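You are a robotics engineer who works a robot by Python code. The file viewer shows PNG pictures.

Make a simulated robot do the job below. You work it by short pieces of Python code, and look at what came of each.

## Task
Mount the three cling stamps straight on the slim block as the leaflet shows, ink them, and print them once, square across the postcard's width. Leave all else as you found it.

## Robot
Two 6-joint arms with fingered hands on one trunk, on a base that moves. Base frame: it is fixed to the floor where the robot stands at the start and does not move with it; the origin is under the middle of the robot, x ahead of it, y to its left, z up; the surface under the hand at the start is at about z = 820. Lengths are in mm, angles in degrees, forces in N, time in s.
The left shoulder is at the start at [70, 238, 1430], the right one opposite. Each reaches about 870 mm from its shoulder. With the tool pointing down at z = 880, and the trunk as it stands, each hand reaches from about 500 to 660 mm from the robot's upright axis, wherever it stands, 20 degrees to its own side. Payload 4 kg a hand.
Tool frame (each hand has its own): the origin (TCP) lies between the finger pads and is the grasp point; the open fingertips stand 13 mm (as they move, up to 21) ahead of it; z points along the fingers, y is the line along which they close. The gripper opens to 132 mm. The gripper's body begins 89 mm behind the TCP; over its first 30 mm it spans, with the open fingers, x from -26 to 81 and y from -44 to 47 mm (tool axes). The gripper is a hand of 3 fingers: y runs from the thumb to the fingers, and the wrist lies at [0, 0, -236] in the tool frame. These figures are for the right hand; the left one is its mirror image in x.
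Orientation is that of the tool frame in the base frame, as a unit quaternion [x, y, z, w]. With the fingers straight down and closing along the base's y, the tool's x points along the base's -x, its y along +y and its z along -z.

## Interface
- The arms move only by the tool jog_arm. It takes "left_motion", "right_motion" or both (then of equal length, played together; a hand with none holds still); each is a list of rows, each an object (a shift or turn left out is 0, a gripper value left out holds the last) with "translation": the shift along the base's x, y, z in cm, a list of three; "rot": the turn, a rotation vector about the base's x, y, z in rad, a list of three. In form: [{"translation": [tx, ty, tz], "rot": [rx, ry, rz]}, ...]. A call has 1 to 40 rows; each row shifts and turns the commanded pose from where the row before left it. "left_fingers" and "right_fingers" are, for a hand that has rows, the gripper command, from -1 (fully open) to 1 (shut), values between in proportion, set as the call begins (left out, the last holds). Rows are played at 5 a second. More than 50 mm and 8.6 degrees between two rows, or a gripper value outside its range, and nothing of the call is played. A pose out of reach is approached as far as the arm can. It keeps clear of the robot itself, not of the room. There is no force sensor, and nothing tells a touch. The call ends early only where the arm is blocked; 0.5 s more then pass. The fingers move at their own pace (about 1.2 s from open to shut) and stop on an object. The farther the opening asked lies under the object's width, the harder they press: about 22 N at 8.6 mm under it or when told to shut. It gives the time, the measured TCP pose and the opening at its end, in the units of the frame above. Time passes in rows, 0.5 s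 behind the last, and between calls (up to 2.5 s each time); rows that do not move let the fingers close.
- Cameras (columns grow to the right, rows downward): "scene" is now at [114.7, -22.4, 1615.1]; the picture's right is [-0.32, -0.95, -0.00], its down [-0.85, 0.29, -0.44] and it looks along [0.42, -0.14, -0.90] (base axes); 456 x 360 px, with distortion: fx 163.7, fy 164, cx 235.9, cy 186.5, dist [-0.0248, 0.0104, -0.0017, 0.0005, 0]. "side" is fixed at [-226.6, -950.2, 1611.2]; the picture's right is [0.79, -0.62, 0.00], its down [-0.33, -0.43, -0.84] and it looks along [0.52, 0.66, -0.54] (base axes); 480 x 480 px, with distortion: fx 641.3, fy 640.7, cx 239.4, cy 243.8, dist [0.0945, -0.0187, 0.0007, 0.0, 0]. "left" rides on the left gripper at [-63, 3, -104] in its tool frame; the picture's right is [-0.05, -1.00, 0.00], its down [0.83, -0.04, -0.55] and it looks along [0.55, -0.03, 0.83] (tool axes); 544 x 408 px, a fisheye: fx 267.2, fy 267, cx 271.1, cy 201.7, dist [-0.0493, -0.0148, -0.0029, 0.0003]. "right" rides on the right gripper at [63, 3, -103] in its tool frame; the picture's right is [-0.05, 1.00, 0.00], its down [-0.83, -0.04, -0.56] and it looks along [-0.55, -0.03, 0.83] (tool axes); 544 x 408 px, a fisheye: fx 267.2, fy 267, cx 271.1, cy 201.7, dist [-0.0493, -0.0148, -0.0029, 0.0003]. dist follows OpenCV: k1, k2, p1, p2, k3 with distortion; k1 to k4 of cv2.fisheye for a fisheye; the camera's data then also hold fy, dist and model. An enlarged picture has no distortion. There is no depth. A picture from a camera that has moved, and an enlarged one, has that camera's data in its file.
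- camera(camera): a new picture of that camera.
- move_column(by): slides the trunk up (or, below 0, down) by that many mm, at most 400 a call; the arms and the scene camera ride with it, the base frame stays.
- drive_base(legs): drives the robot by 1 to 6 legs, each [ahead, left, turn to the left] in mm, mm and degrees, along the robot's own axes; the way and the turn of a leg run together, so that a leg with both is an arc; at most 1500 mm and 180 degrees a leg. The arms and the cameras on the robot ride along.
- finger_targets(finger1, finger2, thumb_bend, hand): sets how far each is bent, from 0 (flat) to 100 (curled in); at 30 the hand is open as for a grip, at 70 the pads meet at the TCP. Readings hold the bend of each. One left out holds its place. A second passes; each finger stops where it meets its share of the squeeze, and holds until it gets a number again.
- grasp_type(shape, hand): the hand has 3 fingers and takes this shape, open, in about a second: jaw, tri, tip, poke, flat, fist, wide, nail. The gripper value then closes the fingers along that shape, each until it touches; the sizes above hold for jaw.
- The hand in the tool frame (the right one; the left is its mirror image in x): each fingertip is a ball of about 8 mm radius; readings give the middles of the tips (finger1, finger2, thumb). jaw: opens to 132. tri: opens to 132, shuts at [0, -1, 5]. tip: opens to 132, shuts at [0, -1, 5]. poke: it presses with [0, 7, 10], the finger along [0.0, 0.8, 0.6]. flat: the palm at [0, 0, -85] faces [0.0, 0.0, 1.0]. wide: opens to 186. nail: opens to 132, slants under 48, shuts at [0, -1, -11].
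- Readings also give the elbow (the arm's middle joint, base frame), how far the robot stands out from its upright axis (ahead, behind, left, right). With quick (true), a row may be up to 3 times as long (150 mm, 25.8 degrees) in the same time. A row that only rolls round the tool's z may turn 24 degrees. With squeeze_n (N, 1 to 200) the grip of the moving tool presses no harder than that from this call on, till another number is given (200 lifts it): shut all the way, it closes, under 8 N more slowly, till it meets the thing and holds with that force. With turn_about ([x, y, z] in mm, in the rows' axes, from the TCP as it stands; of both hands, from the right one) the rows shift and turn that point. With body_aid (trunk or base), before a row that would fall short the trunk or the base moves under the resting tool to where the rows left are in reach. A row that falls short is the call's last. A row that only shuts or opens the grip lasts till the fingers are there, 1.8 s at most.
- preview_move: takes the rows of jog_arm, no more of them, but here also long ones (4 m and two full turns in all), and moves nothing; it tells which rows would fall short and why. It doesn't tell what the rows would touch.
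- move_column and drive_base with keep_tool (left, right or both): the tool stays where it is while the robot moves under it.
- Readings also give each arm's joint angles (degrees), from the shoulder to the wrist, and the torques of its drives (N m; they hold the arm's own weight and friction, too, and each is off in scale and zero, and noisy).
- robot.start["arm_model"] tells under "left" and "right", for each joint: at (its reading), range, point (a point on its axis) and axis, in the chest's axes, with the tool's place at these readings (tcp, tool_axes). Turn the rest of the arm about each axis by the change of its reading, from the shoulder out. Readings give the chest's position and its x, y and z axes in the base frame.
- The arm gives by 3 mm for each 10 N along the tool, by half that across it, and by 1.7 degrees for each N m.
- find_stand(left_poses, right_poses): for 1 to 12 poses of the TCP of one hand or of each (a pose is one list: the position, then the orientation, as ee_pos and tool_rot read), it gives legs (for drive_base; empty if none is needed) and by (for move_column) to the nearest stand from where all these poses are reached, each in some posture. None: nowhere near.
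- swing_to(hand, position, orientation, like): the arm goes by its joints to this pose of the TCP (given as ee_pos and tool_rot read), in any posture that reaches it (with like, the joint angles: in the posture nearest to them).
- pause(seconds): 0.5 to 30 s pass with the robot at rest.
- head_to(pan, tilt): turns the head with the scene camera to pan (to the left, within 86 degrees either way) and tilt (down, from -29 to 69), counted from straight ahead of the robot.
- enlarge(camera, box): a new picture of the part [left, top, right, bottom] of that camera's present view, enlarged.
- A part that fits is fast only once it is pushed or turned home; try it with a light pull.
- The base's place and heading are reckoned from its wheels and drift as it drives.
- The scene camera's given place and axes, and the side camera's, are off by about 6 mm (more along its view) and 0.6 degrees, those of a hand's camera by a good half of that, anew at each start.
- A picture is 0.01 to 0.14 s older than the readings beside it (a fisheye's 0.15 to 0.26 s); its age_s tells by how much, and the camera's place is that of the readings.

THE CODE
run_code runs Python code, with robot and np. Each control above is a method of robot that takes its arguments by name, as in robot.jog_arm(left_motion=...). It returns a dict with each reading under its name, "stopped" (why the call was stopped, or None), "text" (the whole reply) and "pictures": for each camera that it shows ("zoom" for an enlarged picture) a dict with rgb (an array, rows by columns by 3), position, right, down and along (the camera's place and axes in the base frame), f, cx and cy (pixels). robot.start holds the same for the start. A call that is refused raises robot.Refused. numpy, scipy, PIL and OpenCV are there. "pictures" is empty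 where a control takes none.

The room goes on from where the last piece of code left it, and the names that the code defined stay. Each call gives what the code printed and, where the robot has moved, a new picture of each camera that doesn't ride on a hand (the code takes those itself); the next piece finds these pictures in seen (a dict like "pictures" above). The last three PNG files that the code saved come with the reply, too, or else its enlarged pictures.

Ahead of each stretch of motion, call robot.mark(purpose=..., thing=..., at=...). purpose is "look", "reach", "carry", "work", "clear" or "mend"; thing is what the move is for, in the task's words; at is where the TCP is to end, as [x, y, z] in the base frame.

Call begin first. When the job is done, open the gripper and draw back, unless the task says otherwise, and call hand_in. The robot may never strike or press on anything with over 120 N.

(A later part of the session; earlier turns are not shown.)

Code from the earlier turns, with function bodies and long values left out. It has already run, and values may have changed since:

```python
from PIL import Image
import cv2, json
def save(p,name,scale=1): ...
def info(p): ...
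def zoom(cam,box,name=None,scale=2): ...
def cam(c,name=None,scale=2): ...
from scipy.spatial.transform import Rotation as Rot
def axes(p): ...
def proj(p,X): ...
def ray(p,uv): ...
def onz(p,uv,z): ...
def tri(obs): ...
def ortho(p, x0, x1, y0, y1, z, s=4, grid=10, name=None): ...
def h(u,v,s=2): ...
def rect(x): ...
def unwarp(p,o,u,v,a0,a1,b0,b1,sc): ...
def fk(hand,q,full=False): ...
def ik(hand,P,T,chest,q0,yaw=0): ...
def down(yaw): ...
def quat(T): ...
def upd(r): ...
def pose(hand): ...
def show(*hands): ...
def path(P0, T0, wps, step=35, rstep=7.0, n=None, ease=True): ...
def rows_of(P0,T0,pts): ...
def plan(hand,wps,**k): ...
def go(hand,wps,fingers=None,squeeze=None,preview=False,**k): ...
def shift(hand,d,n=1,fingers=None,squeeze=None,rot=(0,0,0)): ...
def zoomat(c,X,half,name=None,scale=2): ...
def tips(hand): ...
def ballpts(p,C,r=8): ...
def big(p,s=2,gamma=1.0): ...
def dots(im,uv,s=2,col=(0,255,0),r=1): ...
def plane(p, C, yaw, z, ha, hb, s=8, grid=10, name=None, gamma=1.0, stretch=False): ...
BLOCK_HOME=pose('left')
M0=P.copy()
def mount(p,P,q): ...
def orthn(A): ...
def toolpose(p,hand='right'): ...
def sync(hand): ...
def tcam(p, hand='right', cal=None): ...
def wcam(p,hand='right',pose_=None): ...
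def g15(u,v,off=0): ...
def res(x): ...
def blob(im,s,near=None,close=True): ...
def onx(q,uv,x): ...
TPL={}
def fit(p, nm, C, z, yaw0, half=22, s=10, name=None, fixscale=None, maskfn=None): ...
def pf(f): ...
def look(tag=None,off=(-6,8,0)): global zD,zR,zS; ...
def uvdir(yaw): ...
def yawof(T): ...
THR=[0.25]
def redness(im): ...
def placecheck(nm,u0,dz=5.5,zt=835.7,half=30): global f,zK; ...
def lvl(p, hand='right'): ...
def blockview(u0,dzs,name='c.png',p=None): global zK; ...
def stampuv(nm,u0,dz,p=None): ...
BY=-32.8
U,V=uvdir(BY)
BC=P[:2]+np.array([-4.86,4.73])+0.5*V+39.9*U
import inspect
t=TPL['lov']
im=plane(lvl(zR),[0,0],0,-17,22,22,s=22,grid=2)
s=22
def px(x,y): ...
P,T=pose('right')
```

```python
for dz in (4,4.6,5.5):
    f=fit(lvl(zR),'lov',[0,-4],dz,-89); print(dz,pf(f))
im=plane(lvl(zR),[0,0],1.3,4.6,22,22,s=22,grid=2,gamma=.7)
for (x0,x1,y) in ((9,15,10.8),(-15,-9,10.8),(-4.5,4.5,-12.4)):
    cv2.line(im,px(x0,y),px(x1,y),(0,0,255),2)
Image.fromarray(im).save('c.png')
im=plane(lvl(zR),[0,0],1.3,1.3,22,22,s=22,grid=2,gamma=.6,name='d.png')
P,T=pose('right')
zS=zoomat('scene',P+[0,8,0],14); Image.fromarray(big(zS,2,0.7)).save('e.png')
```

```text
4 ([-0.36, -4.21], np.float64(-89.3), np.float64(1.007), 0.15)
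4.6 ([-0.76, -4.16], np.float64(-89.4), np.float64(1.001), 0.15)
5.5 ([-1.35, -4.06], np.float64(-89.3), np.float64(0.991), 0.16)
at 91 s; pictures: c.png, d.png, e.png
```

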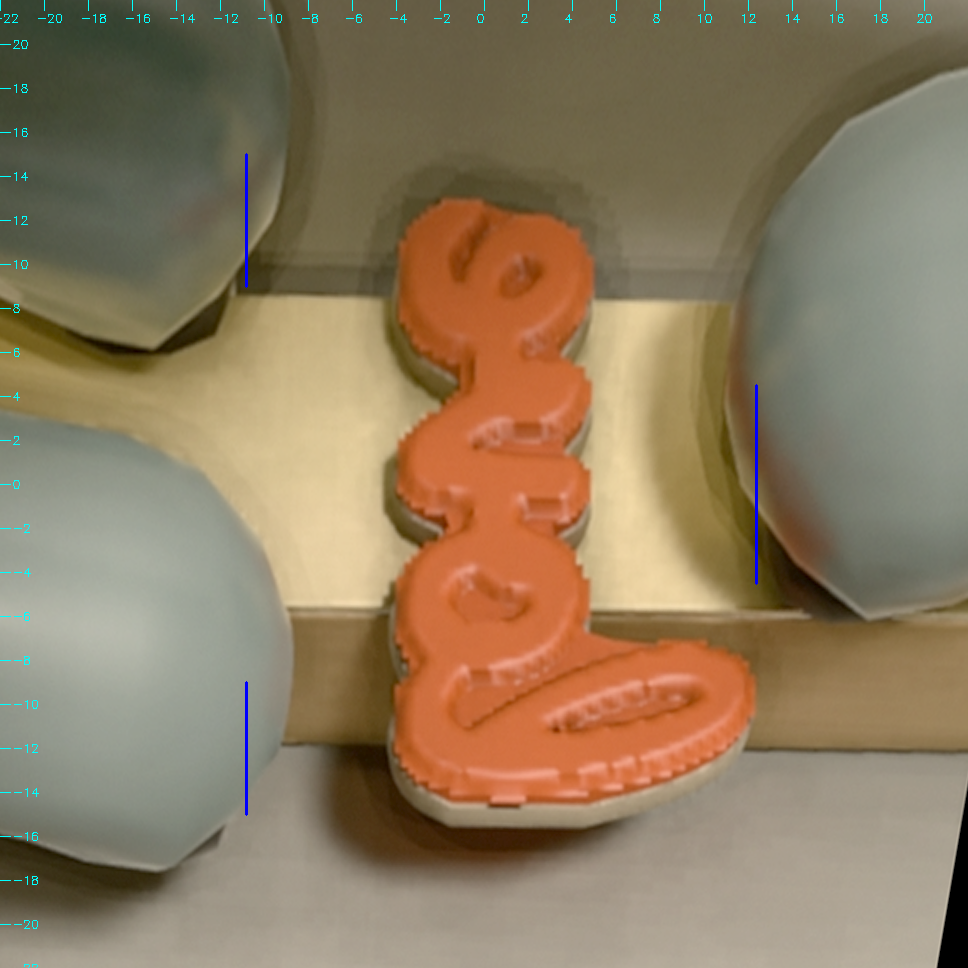

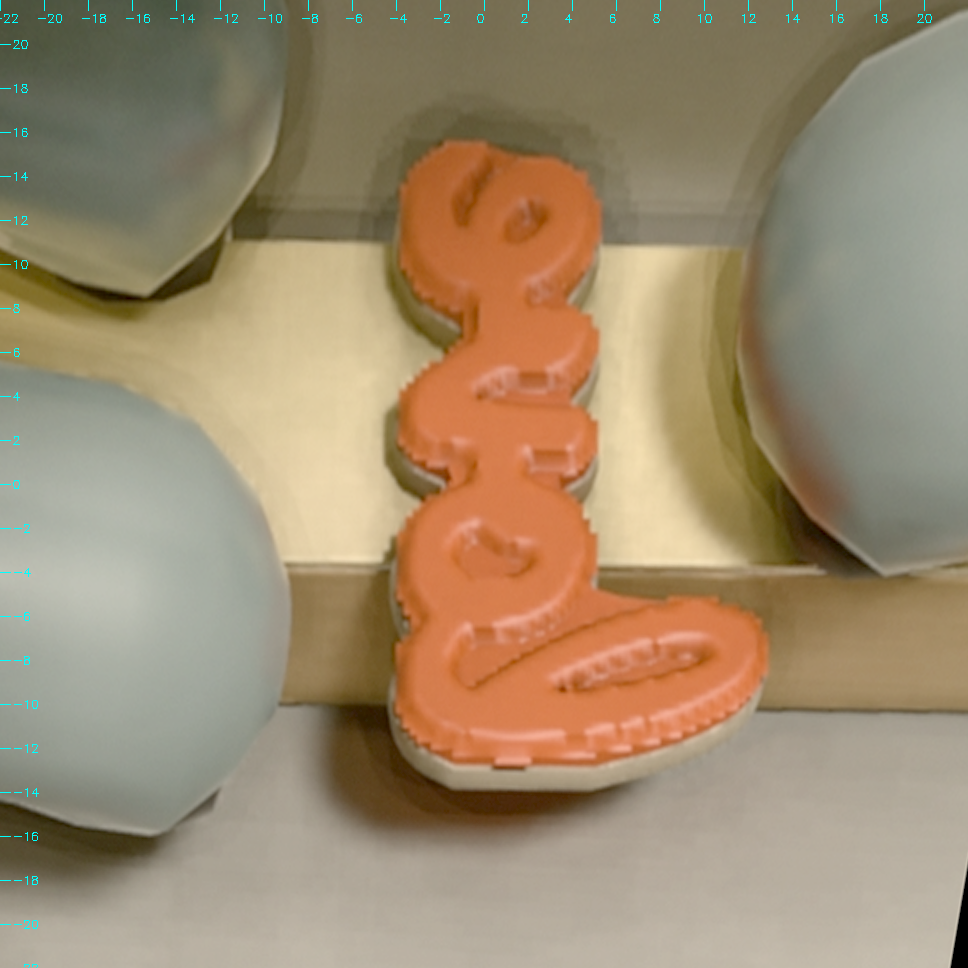

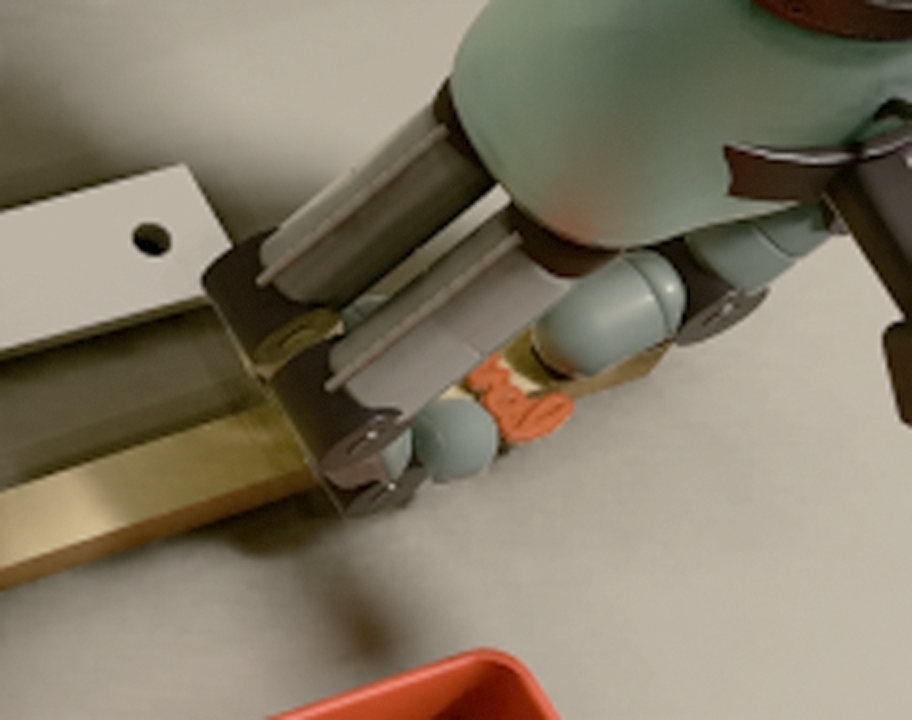

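```python
for th in (0.15,0.2,0.25,0.3):
    THR[0]=th
    f=fit(lvl(zR),'lov',[0,-4],4.6,-89); print(th,pf(f))
THR[0]=0.25
p=sync('right'); show('right')
zD2=zoomat('side',P+np.array([-6,8,0]),40)
im=big(zD2,6,0.6); H,W=im.shape[:2]; Image.fromarray(im[H//2-450:H//2+350,W//2-550:W//2+550]).save('b.png')
zR2=zoomat('right',P+[0,-14,1],34); Image.fromarray(big(zR2,2,0.55)).save('a.png')
```

```text
0.15 ([3.4, -4.05], np.float64(-86.2), np.float64(1.377), 0.99)
0.2 ([-0.76, -4.14], np.float64(-89.2), np.float64(1.012), 0.2)
0.25 ([-0.76, -4.16], np.float64(-89.4), np.float64(1.001), 0.15)
0.3 ([-0.8, -4.16], np.float64(-89.5), np.float64(0.996), 0.18)
t 91.1 stopped None base [9.6, 310.6, -0.4] chest [14.7, 310.6, 1429.7]
right [ 450.2 -260.8  829.2] x [-1.    -0.026 -0.005] y [-0.026  1.    -0.002] z [ 0.005 -0.002 -1.   ] w 16.7 nail bend [70.0, 70.0, 54.0]
   tips [[11.9, 17.1, -10.2], [-12.6, 17.3, -11.0], [0.3, -17.9, -11.8]] q [19.3, 35.4, 0.0, 43.7, 35.2, -70.4, -118.0] tq [11.34, 8.61, 0.92, 5.94, 0.04, -0.19, 0.05]
at 91 s; pictures: b.png, a.png
```

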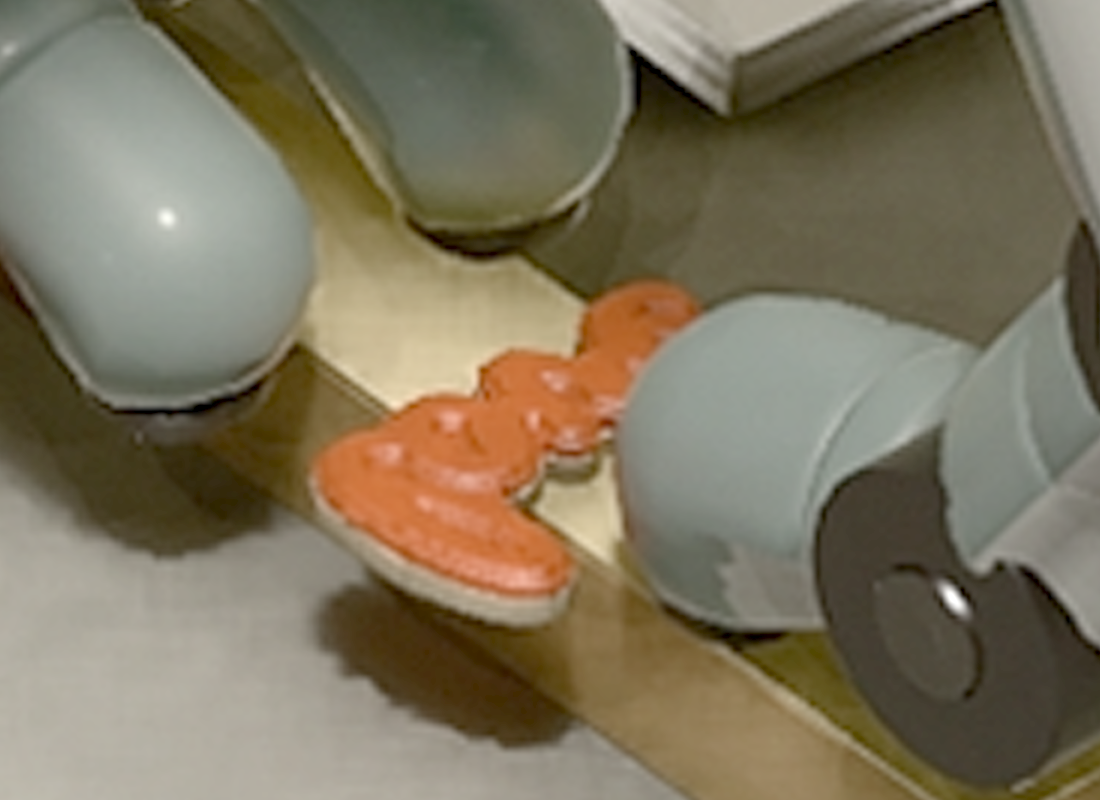

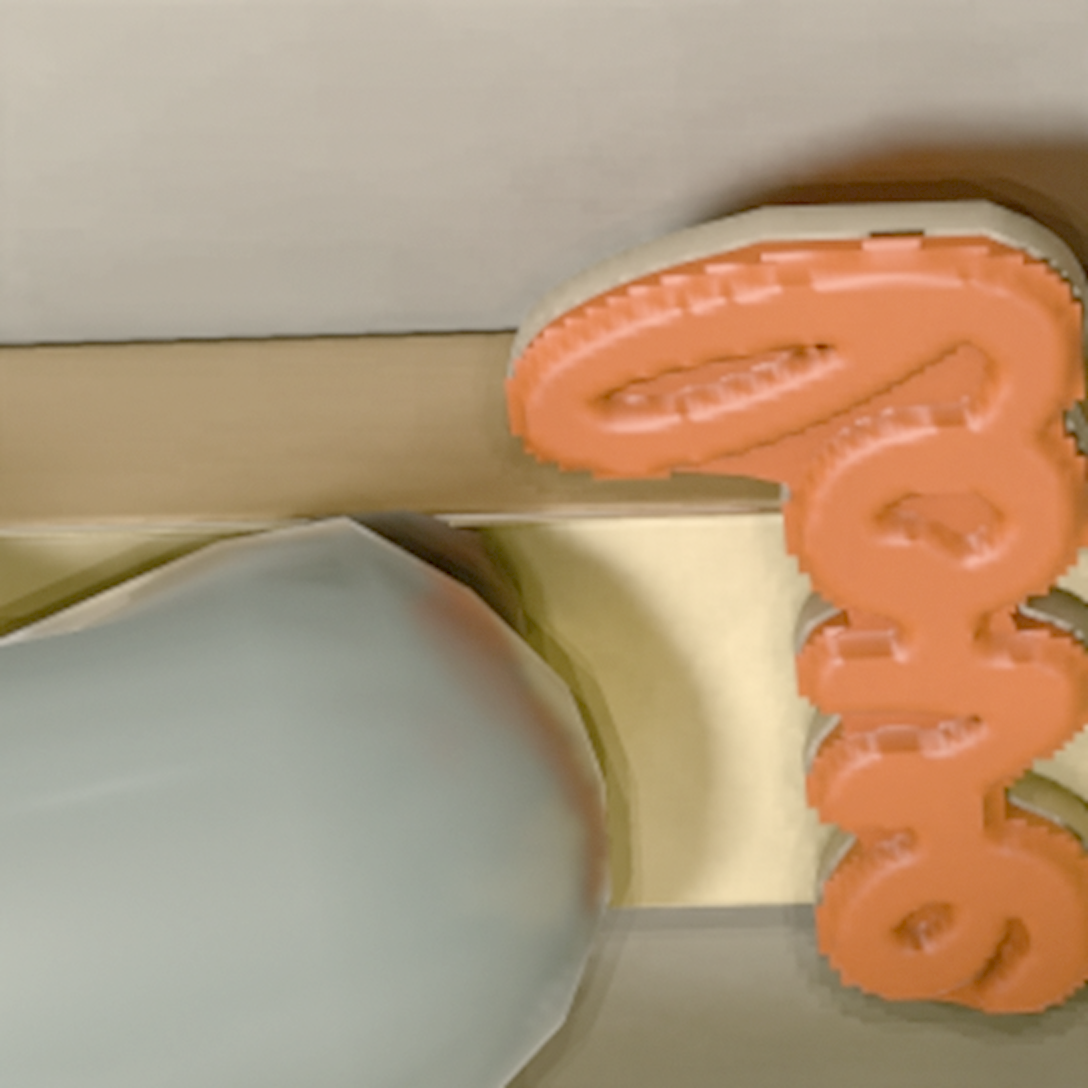

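```python
robot.mark(purpose='reach',thing='love stamp',at=[450.2,-260.8,829.2])
shift('right',[0,0,0],1,fingers=1,squeeze=5)
look()
for dz in (4.6,5.5):
    f=fit(lvl(zR),'lov',[0,-4],dz,-89); print(dz,pf(f))
```

```text
t 92.0 stopped None base [9.6, 310.6, -0.4] chest [14.5, 310.9, 1429.7]
right [ 449.8 -260.2  830.2] x [-1.    -0.024 -0.002] y [-0.024  1.    -0.004] z [ 0.002 -0.004 -1.   ] w 6.4 nail bend [74.0, 74.0, 55.0]
   tips [[12.2, 9.4, -10.7], [-11.6, 8.3, -10.0], [-0.1, -17.2, -10.4]] q [19.4, 35.3, 0.0, 43.8, 35.1, -70.6, -117.9] tq [11.98, 8.61, 0.74, 5.9, 0.05, 0.06, 0.12]
t 92.0 stopped None base [9.6, 310.6, -0.4] chest [14.5, 310.9, 1429.7]
right [ 450.8 -260.6  830.3] x [-1.    -0.025 -0.006] y [-0.025  1.    -0.004] z [ 0.006 -0.004 -1.   ] w 6.4 nail bend [74.0, 74.0, 55.0]
   tips [[12.2, 9.4, -10.7], [-11.6, 8.3, -10.0], [-0.1, -17.2, -10.4]] q [19.4, 35.3, 0.0, 43.8, 35.1, -70.6, -117.9] tq [11.98, 8.61, 0.74, 5.9, 0.05, 0.06, 0.12]
4.6 ([-0.26, -4.55], np.float64(-88.4), np.float64(1.003), 0.28)
5.5 ([-0.86, -4.42], np.float64(-88.6), np.float64(0.994), 0.25)
at 92 s; pictures: scene, side, a.png, b.png
```

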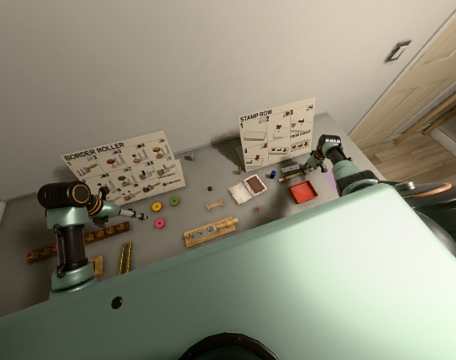

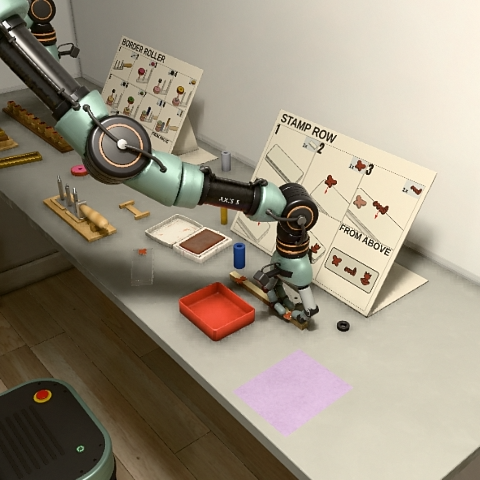

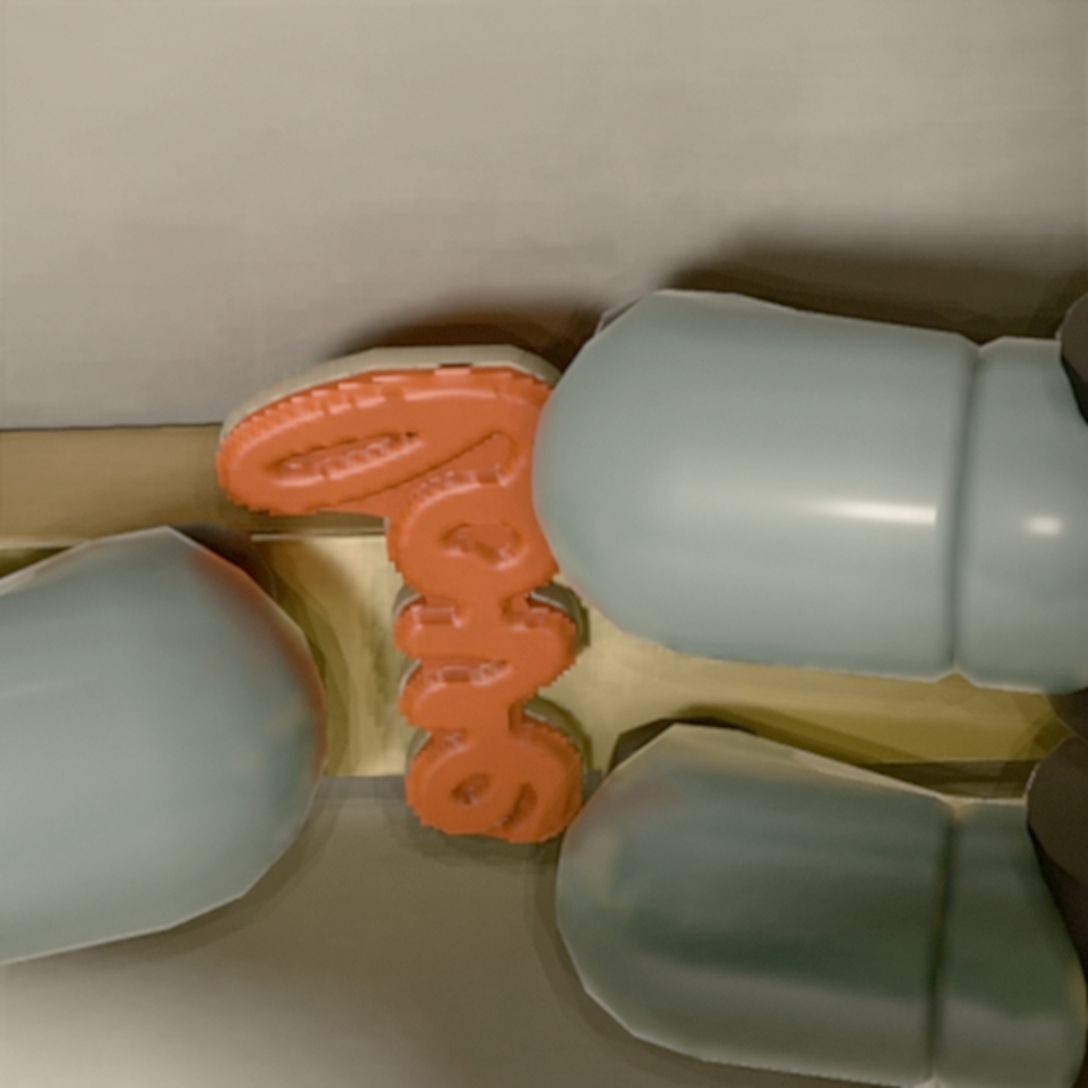

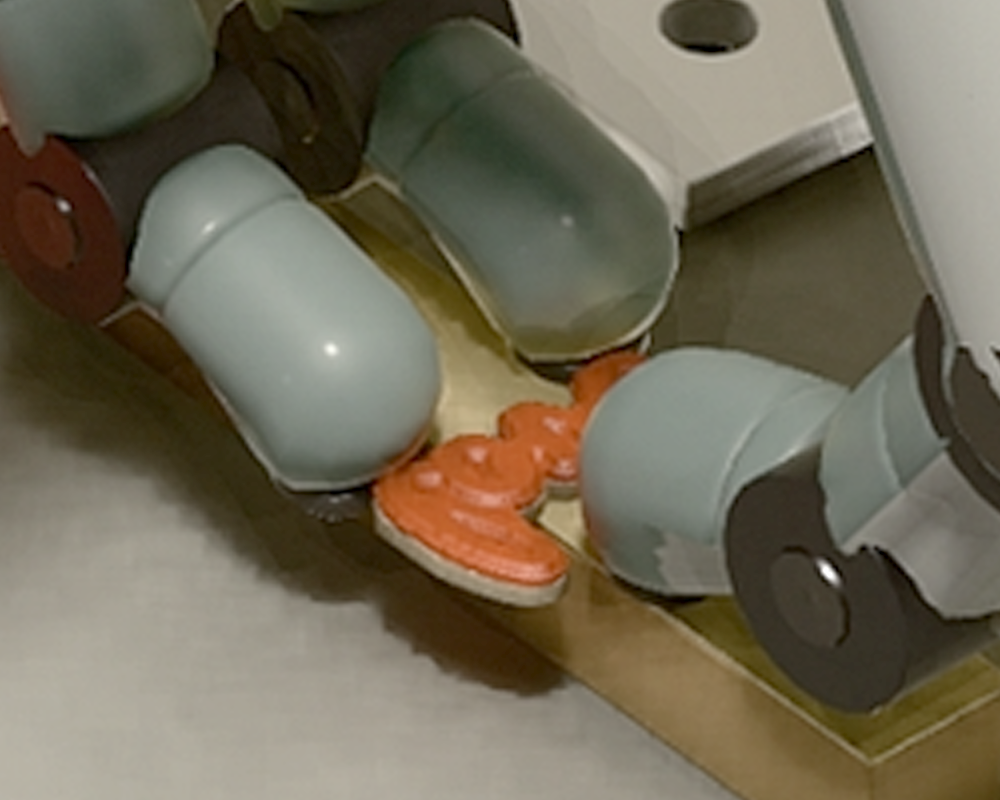

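```python
p=sync('right'); P,T=pose('right')
zR=zoomat('right',P+[0,-2,1],50)
im=plane(lvl(zR),[0,0],1.3,2.5,20,20,s=24,grid=2,gamma=.55)
f=fit(lvl(zR),'lov',[0,-4],4.6,-89); print(pf(f))
t=TPL['lov']; a=np.radians(f['yaw']-1.3); R=np.array([[np.cos(a),-np.sin(a)],[np.sin(a),np.cos(a)]])
c=Rot.from_euler('z',-1.3,degrees=True).as_matrix()[:2,:2]@f['c']
q=t@R.T+np.array([-c[1],c[0]])
hull=cv2.convexHull(q.astype(np.float32))[:,0]
pts=np.array([[(20+a_)*24,(20-b_)*24] for a_,b_ in hull],np.int32)
cv2.polylines(im,[pts],True,(0,255,0),1)
Image.fromarray(im).save('c.png')
```

```text
([-0.33, -4.51], np.float64(-88.9), np.float64(1.0), 0.26)
at 92 s; pictures: c.png
```

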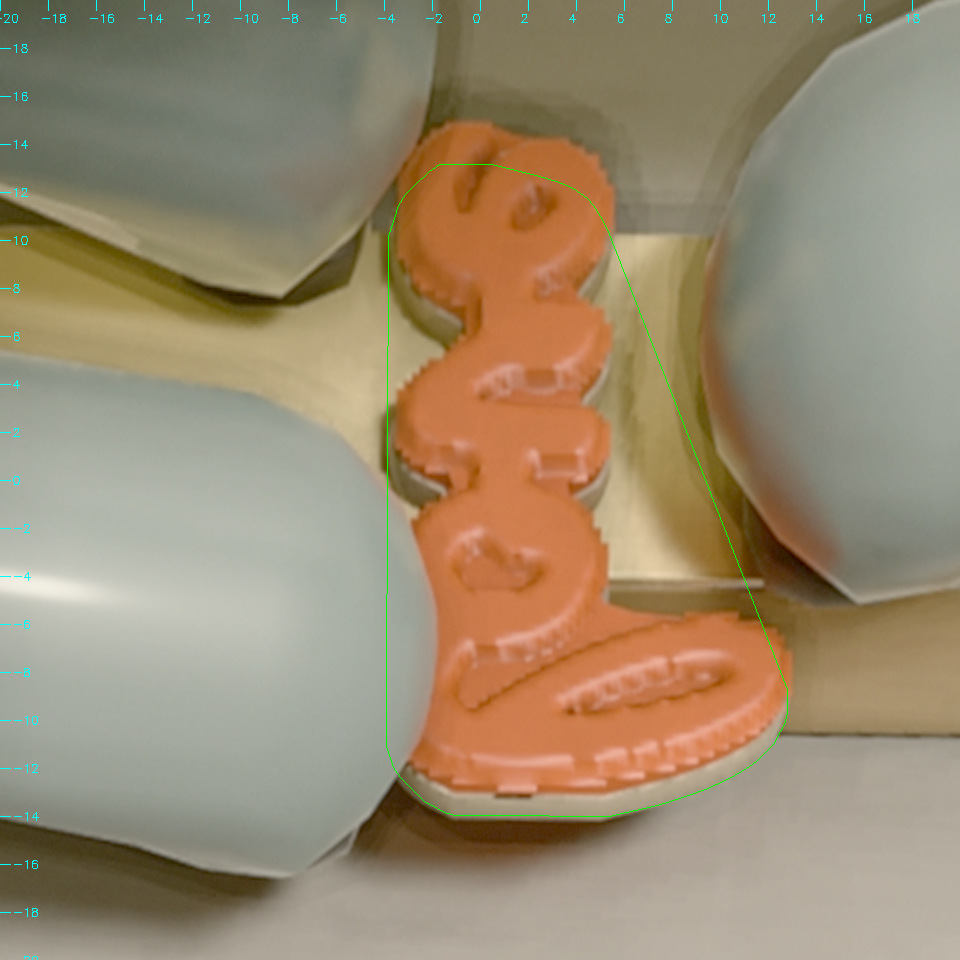

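```python
robot.mark(purpose='carry',thing='love stamp',at=[450.5,-260.6,860])
r=upd(robot.jog_arm(right_motion=[{'translation':[0,0,d/10]} for d in (3,5,8,8,6)]))
look()
for dz in (4.6,5.5):
    f=fit(lvl(zR),'lov',[0,-4],dz,-89); print(dz,pf(f))
```

```text
t 93.4 stopped None base [9.6, 310.6, -0.4] chest [14.5, 310.5, 1429.7]
right [ 450.7 -261.4  857.2] x [-1.    -0.025 -0.004] y [-0.025  1.    -0.004] z [ 0.004 -0.003 -1.   ] w 5.2 nail bend [74.0, 74.0, 55.0]
   tips [[12.0, 9.3, -10.6], [-11.6, 8.3, -10.0], [0.1, -16.6, -11.1]] q [15.7, 38.1, 0.0, 52.8, 37.5, -75.6, -114.2] tq [11.64, 9.93, 0.94, 5.52, 0.08, -0.04, -0.04]
4.6 ([-1.62, -5.46], np.float64(-93.0), np.float64(0.999), 0.17)
5.5 ([-2.2, -5.36], np.float64(-93.0), np.float64(0.989), 0.17)
at 93 s; pictures: scene, side, a.png, b.png
```

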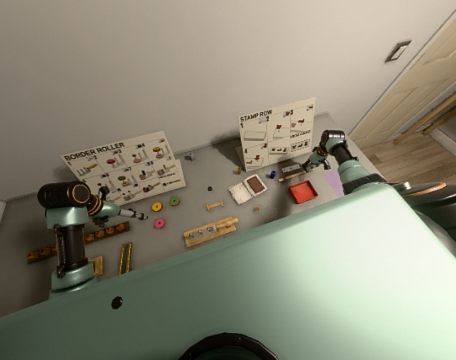

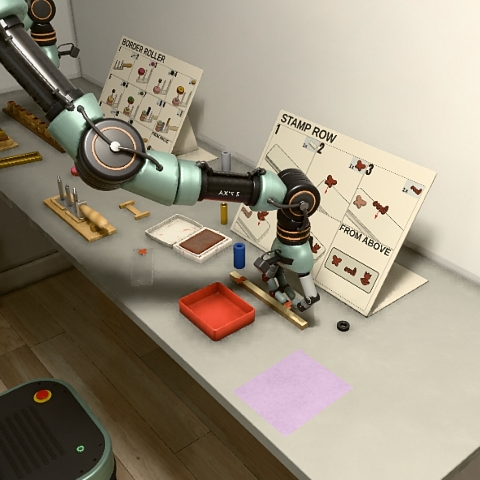

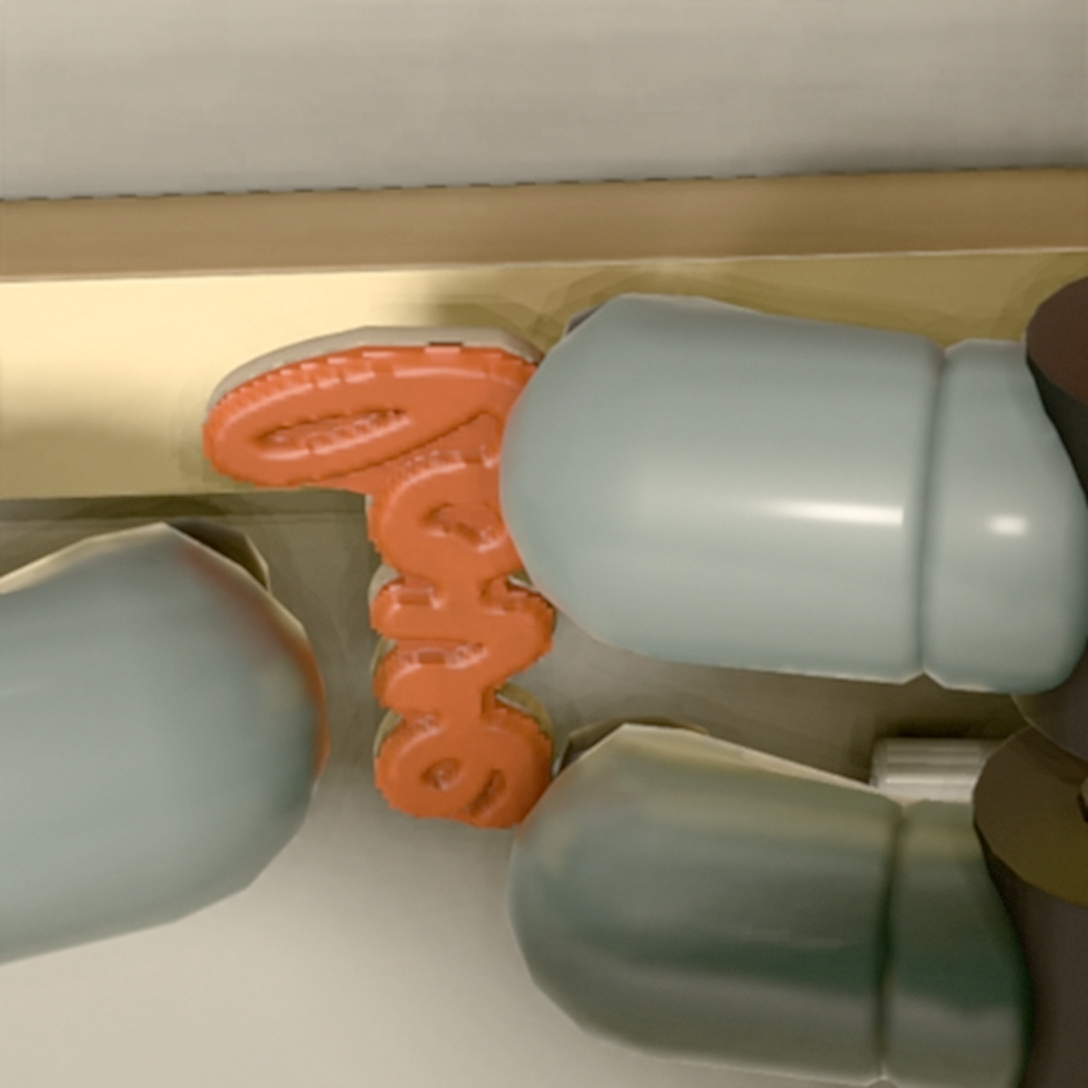

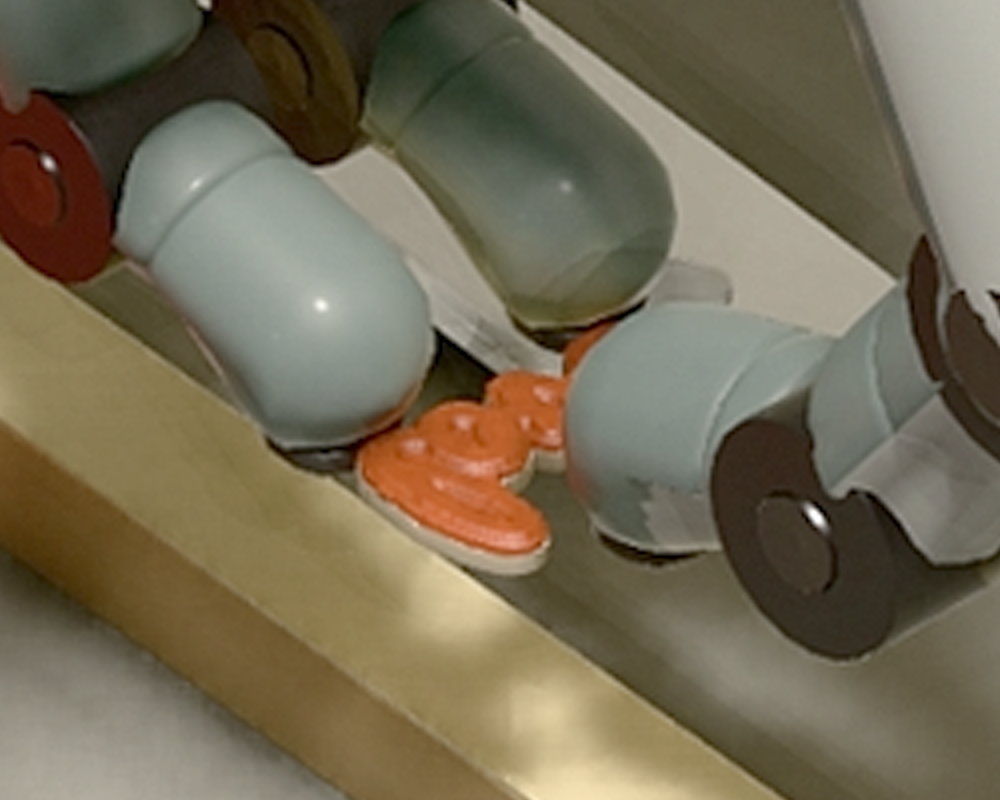

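```python
look()
for y0 in (-89,-91,-93):
    f=fit(lvl(zR),'lov',[-1,-5],4.6,y0); print(pf(f))
Image.fromarray(cv2.resize(f['im'],None,fx=2,fy=2)).save('c.png')
print(zR.keys(), zR.get('age_s'))
```

```text
t 93.4 stopped None base [9.6, 310.6, -0.4] chest [14.5, 310.5, 1429.7]
right [ 450.7 -261.4  857.2] x [-1.    -0.025 -0.004] y [-0.025  1.    -0.004] z [ 0.004 -0.003 -1.   ] w 5.2 nail bend [74.0, 74.0, 55.0]
   tips [[12.0, 9.3, -10.6], [-11.6, 8.3, -10.0], [0.1, -16.6, -11.1]] q [15.7, 38.1, 0.0, 52.8, 37.5, -75.6, -114.2] tq [11.64, 9.93, 0.94, 5.52, 0.08, -0.04, -0.04]
([-1.62, -5.45], np.float64(-93.0), np.float64(0.997), 0.17)
([-1.62, -5.46], np.float64(-93.0), np.float64(0.997), 0.17)
([-1.62, -5.45], np.float64(-93.0), np.float64(0.997), 0.17)
dict_keys(['position', 'right', 'down', 'along', 'f', 'cx', 'cy', 'age_s', 'rgb']) 0.235
at 93 s; pictures: a.png, b.png, c.png
```

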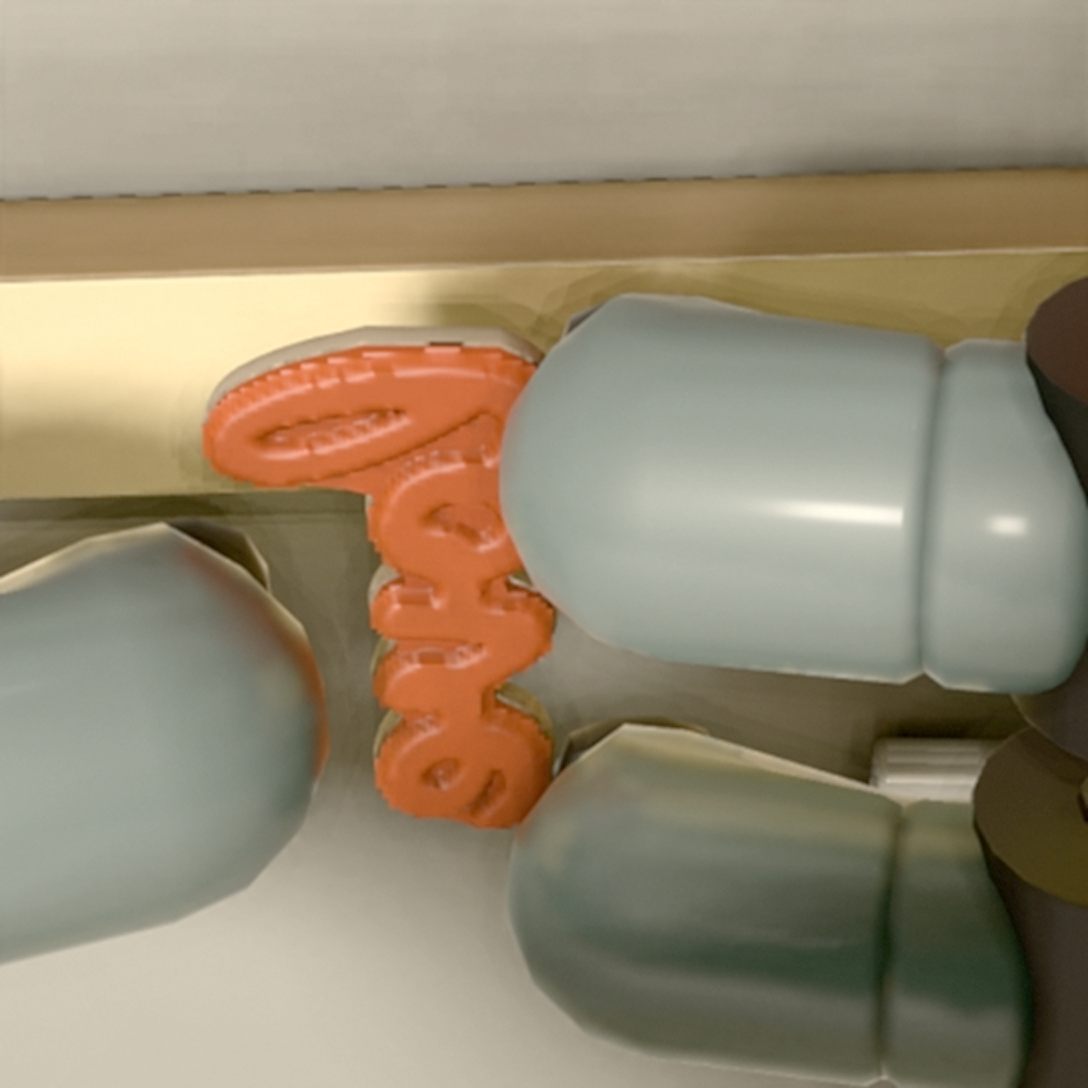

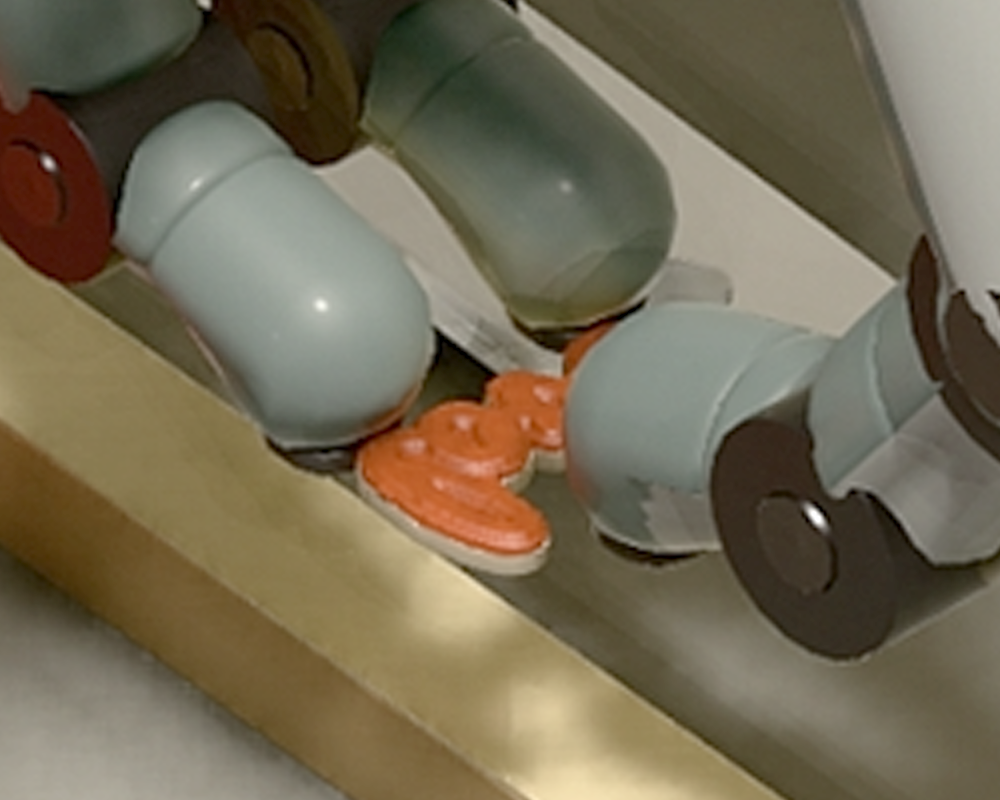

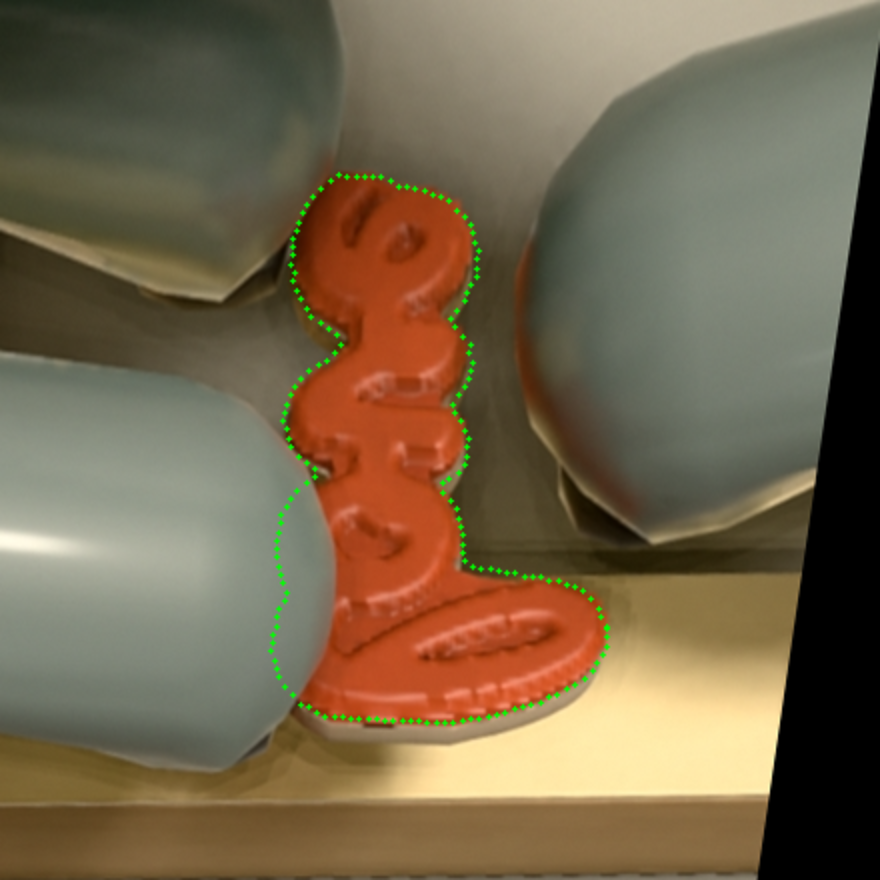

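```python
upd(robot.pause(seconds=0.5))
look()
f=fit(lvl(zR),'lov',[-1,-5],4.6,-92); print(pf(f))
Image.fromarray(cv2.resize(f['im'],None,fx=2,fy=2)).save('c.png')
```

```text
t 93.9 stopped None base [9.6, 310.6, -0.4] chest [14.7, 310.5, 1429.7]
right [ 451.  -261.4  857.2] x [-1.    -0.025 -0.005] y [-0.025  1.    -0.003] z [ 0.005 -0.003 -1.   ] w 5.2 nail bend [74.0, 74.0, 55.0]
   tips [[12.0, 9.3, -10.6], [-11.6, 8.3, -10.0], [0.1, -16.6, -11.1]] q [15.8, 38.1, 0.0, 52.7, 37.6, -75.6, -114.3] tq [11.37, 9.14, 0.9, 5.99, 0.05, -0.03, 0.02]
([-1.62, -5.44], np.float64(-93.0), np.float64(0.998), 0.17)
at 94 s; pictures: scene, side, a.png, b.png, c.png
```

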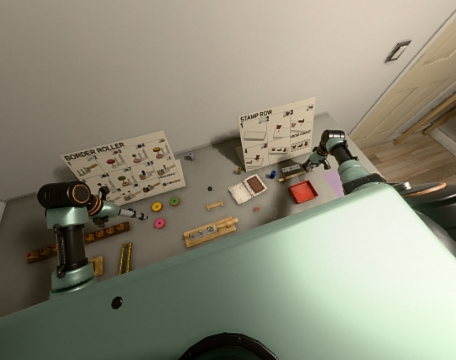

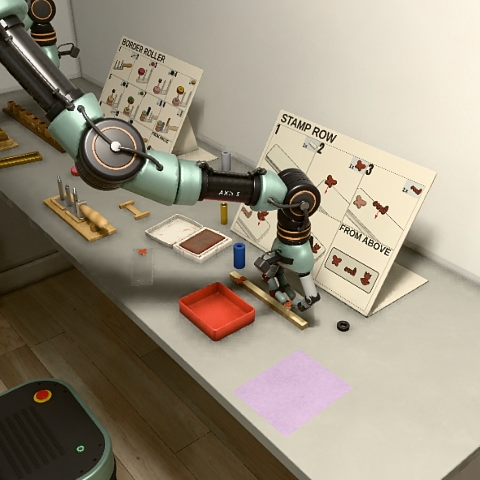

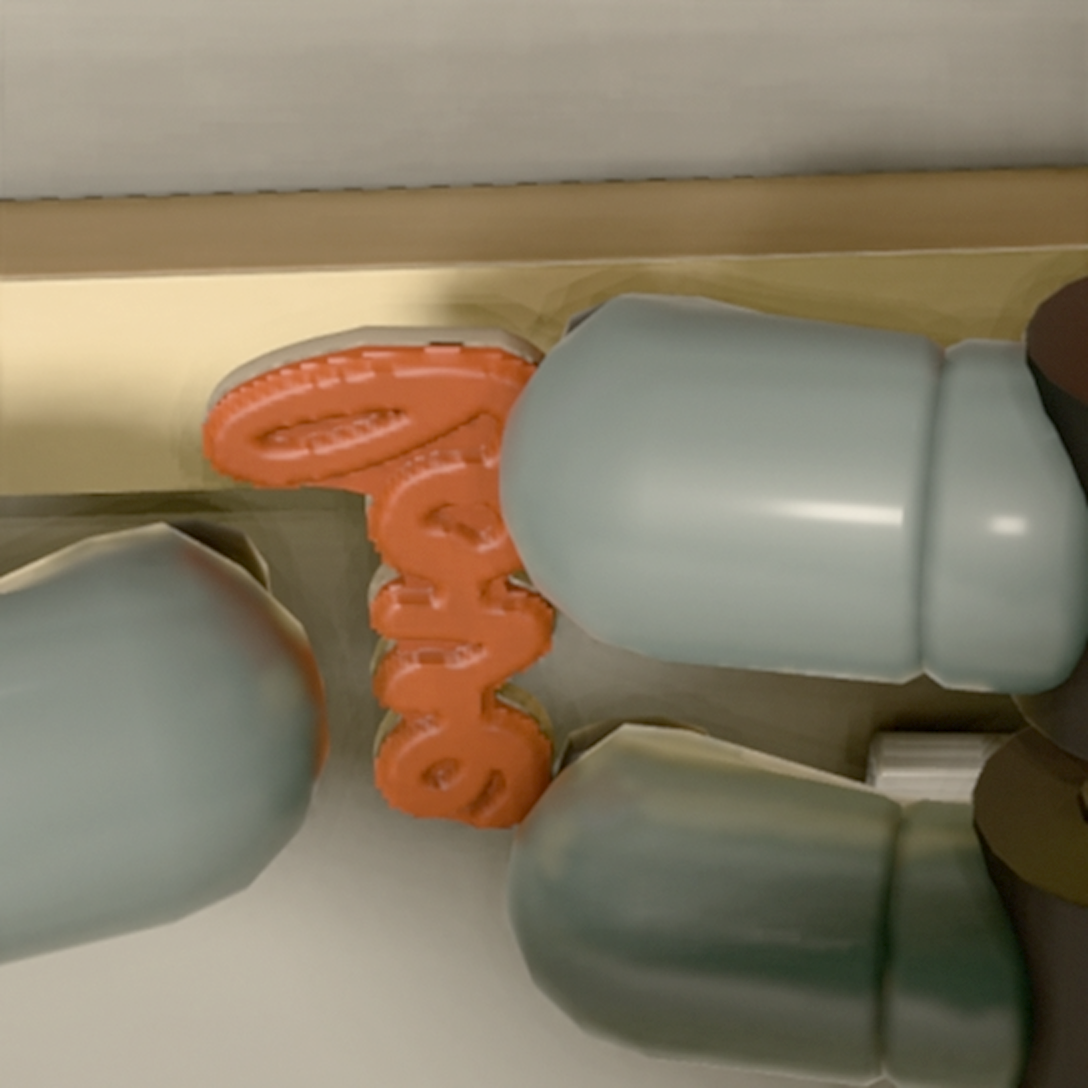

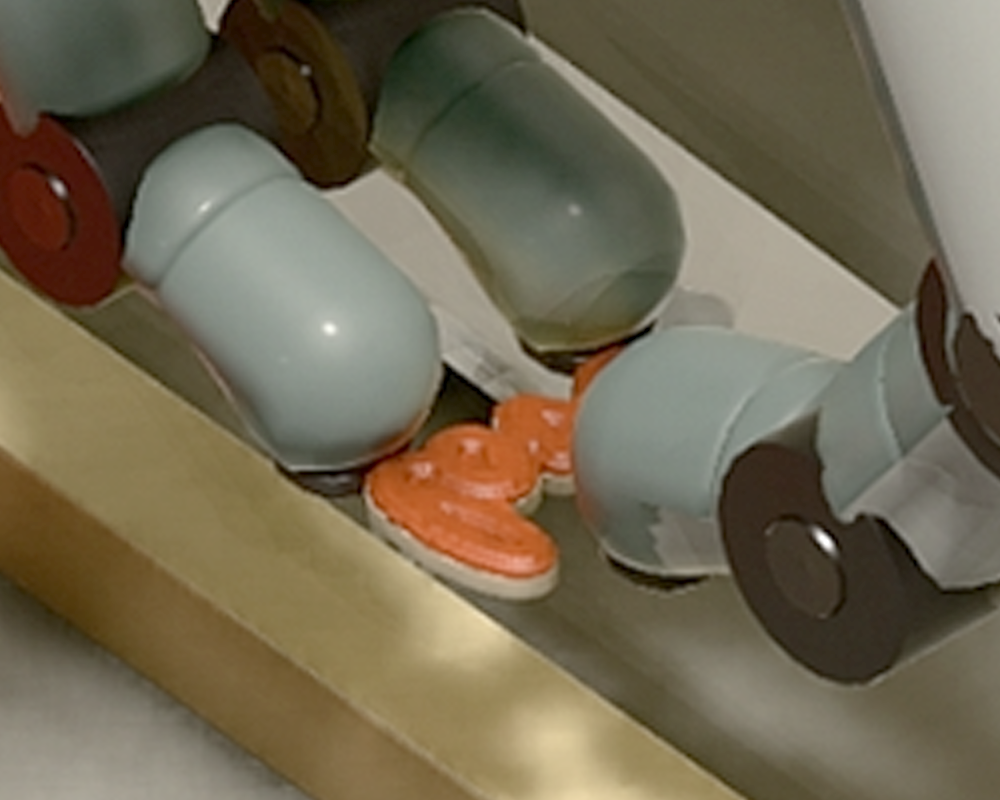

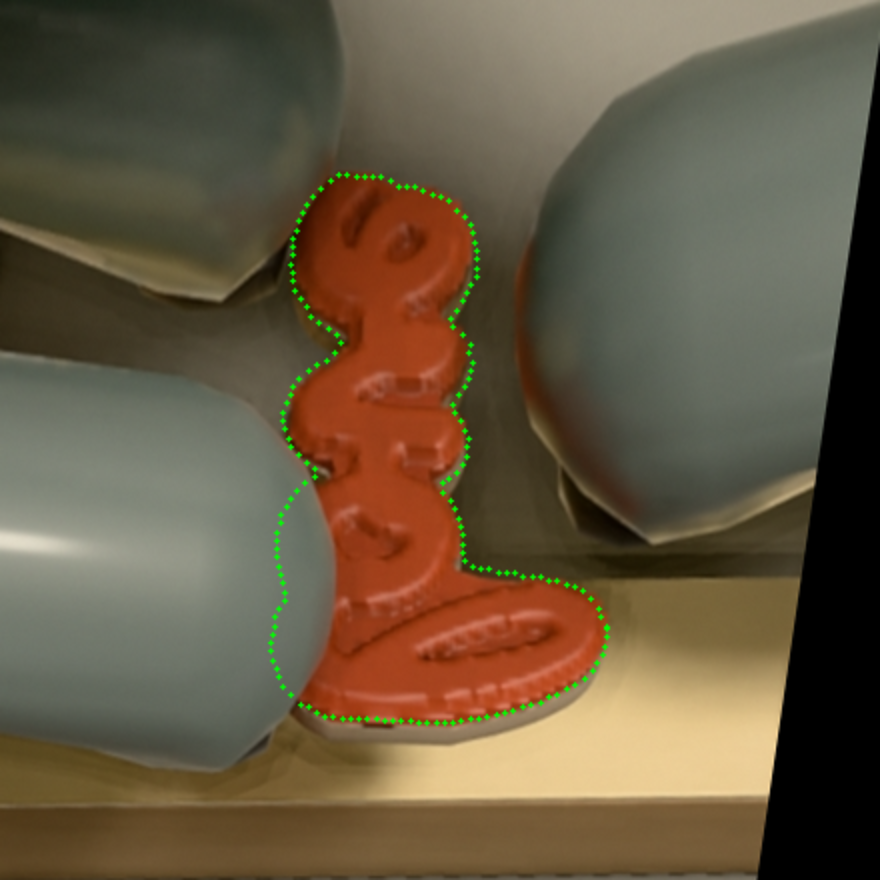

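```python
def go(hand,wps,fingers=None,squeeze=None,preview=False,rest=1,**k):
    rows=plan(hand,wps,**k)+[{'translation':[0,0,0]}]*rest; a={hand+'_motion':rows}
    if preview:
        r=robot.preview_move(**a); print(len(rows),'rows:',r['text']); return r
    if fingers is not None: a[hand+'_fingers']=fingers
    if squeeze is not None: a['squeeze_n']=squeeze
    r=upd(robot.jog_arm(**a)); show(hand); return r
def R2(a): return Rot.from_euler('z',a,degrees=True).as_matrix()[:2,:2]
P,T=pose('right'); hy=yawof(T); print(hy)
offL=R2(-hy)@f['c']; relL=f['yaw']-hy; yawL=BY-relL
tg=BC-R2(yawL)@offL; print(offL,relL,yawL,tg)
wps=[((425,-200,888),down(10)),((338,5,880),down(53)),((tg[0],tg[1],848),down(yawL))]
r=go('right',wps,preview=True)
if 'short' not in r['text'] or 'no row' in r['text'].lower() or True:
    print(r.keys())
```

```text
1.441607222758754
[-1.75629587 -5.40061087] -94.43027065635519 61.630270656355194 [314.82865015  65.43205373]
13 rows: every row is in reach
right fingertips at the last pose, as now bent (base frame): [[300.0, 60.0, 860.0], [313.0, 80.0, 859.0], [328.0, 58.0, 860.0]]
dict_keys(['stopped', 'text', 'every row is in reach', 'right fingertips at the last pose, as now bent (base frame)', 'pictures'])
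at 94 s; pictures: scene, side
```

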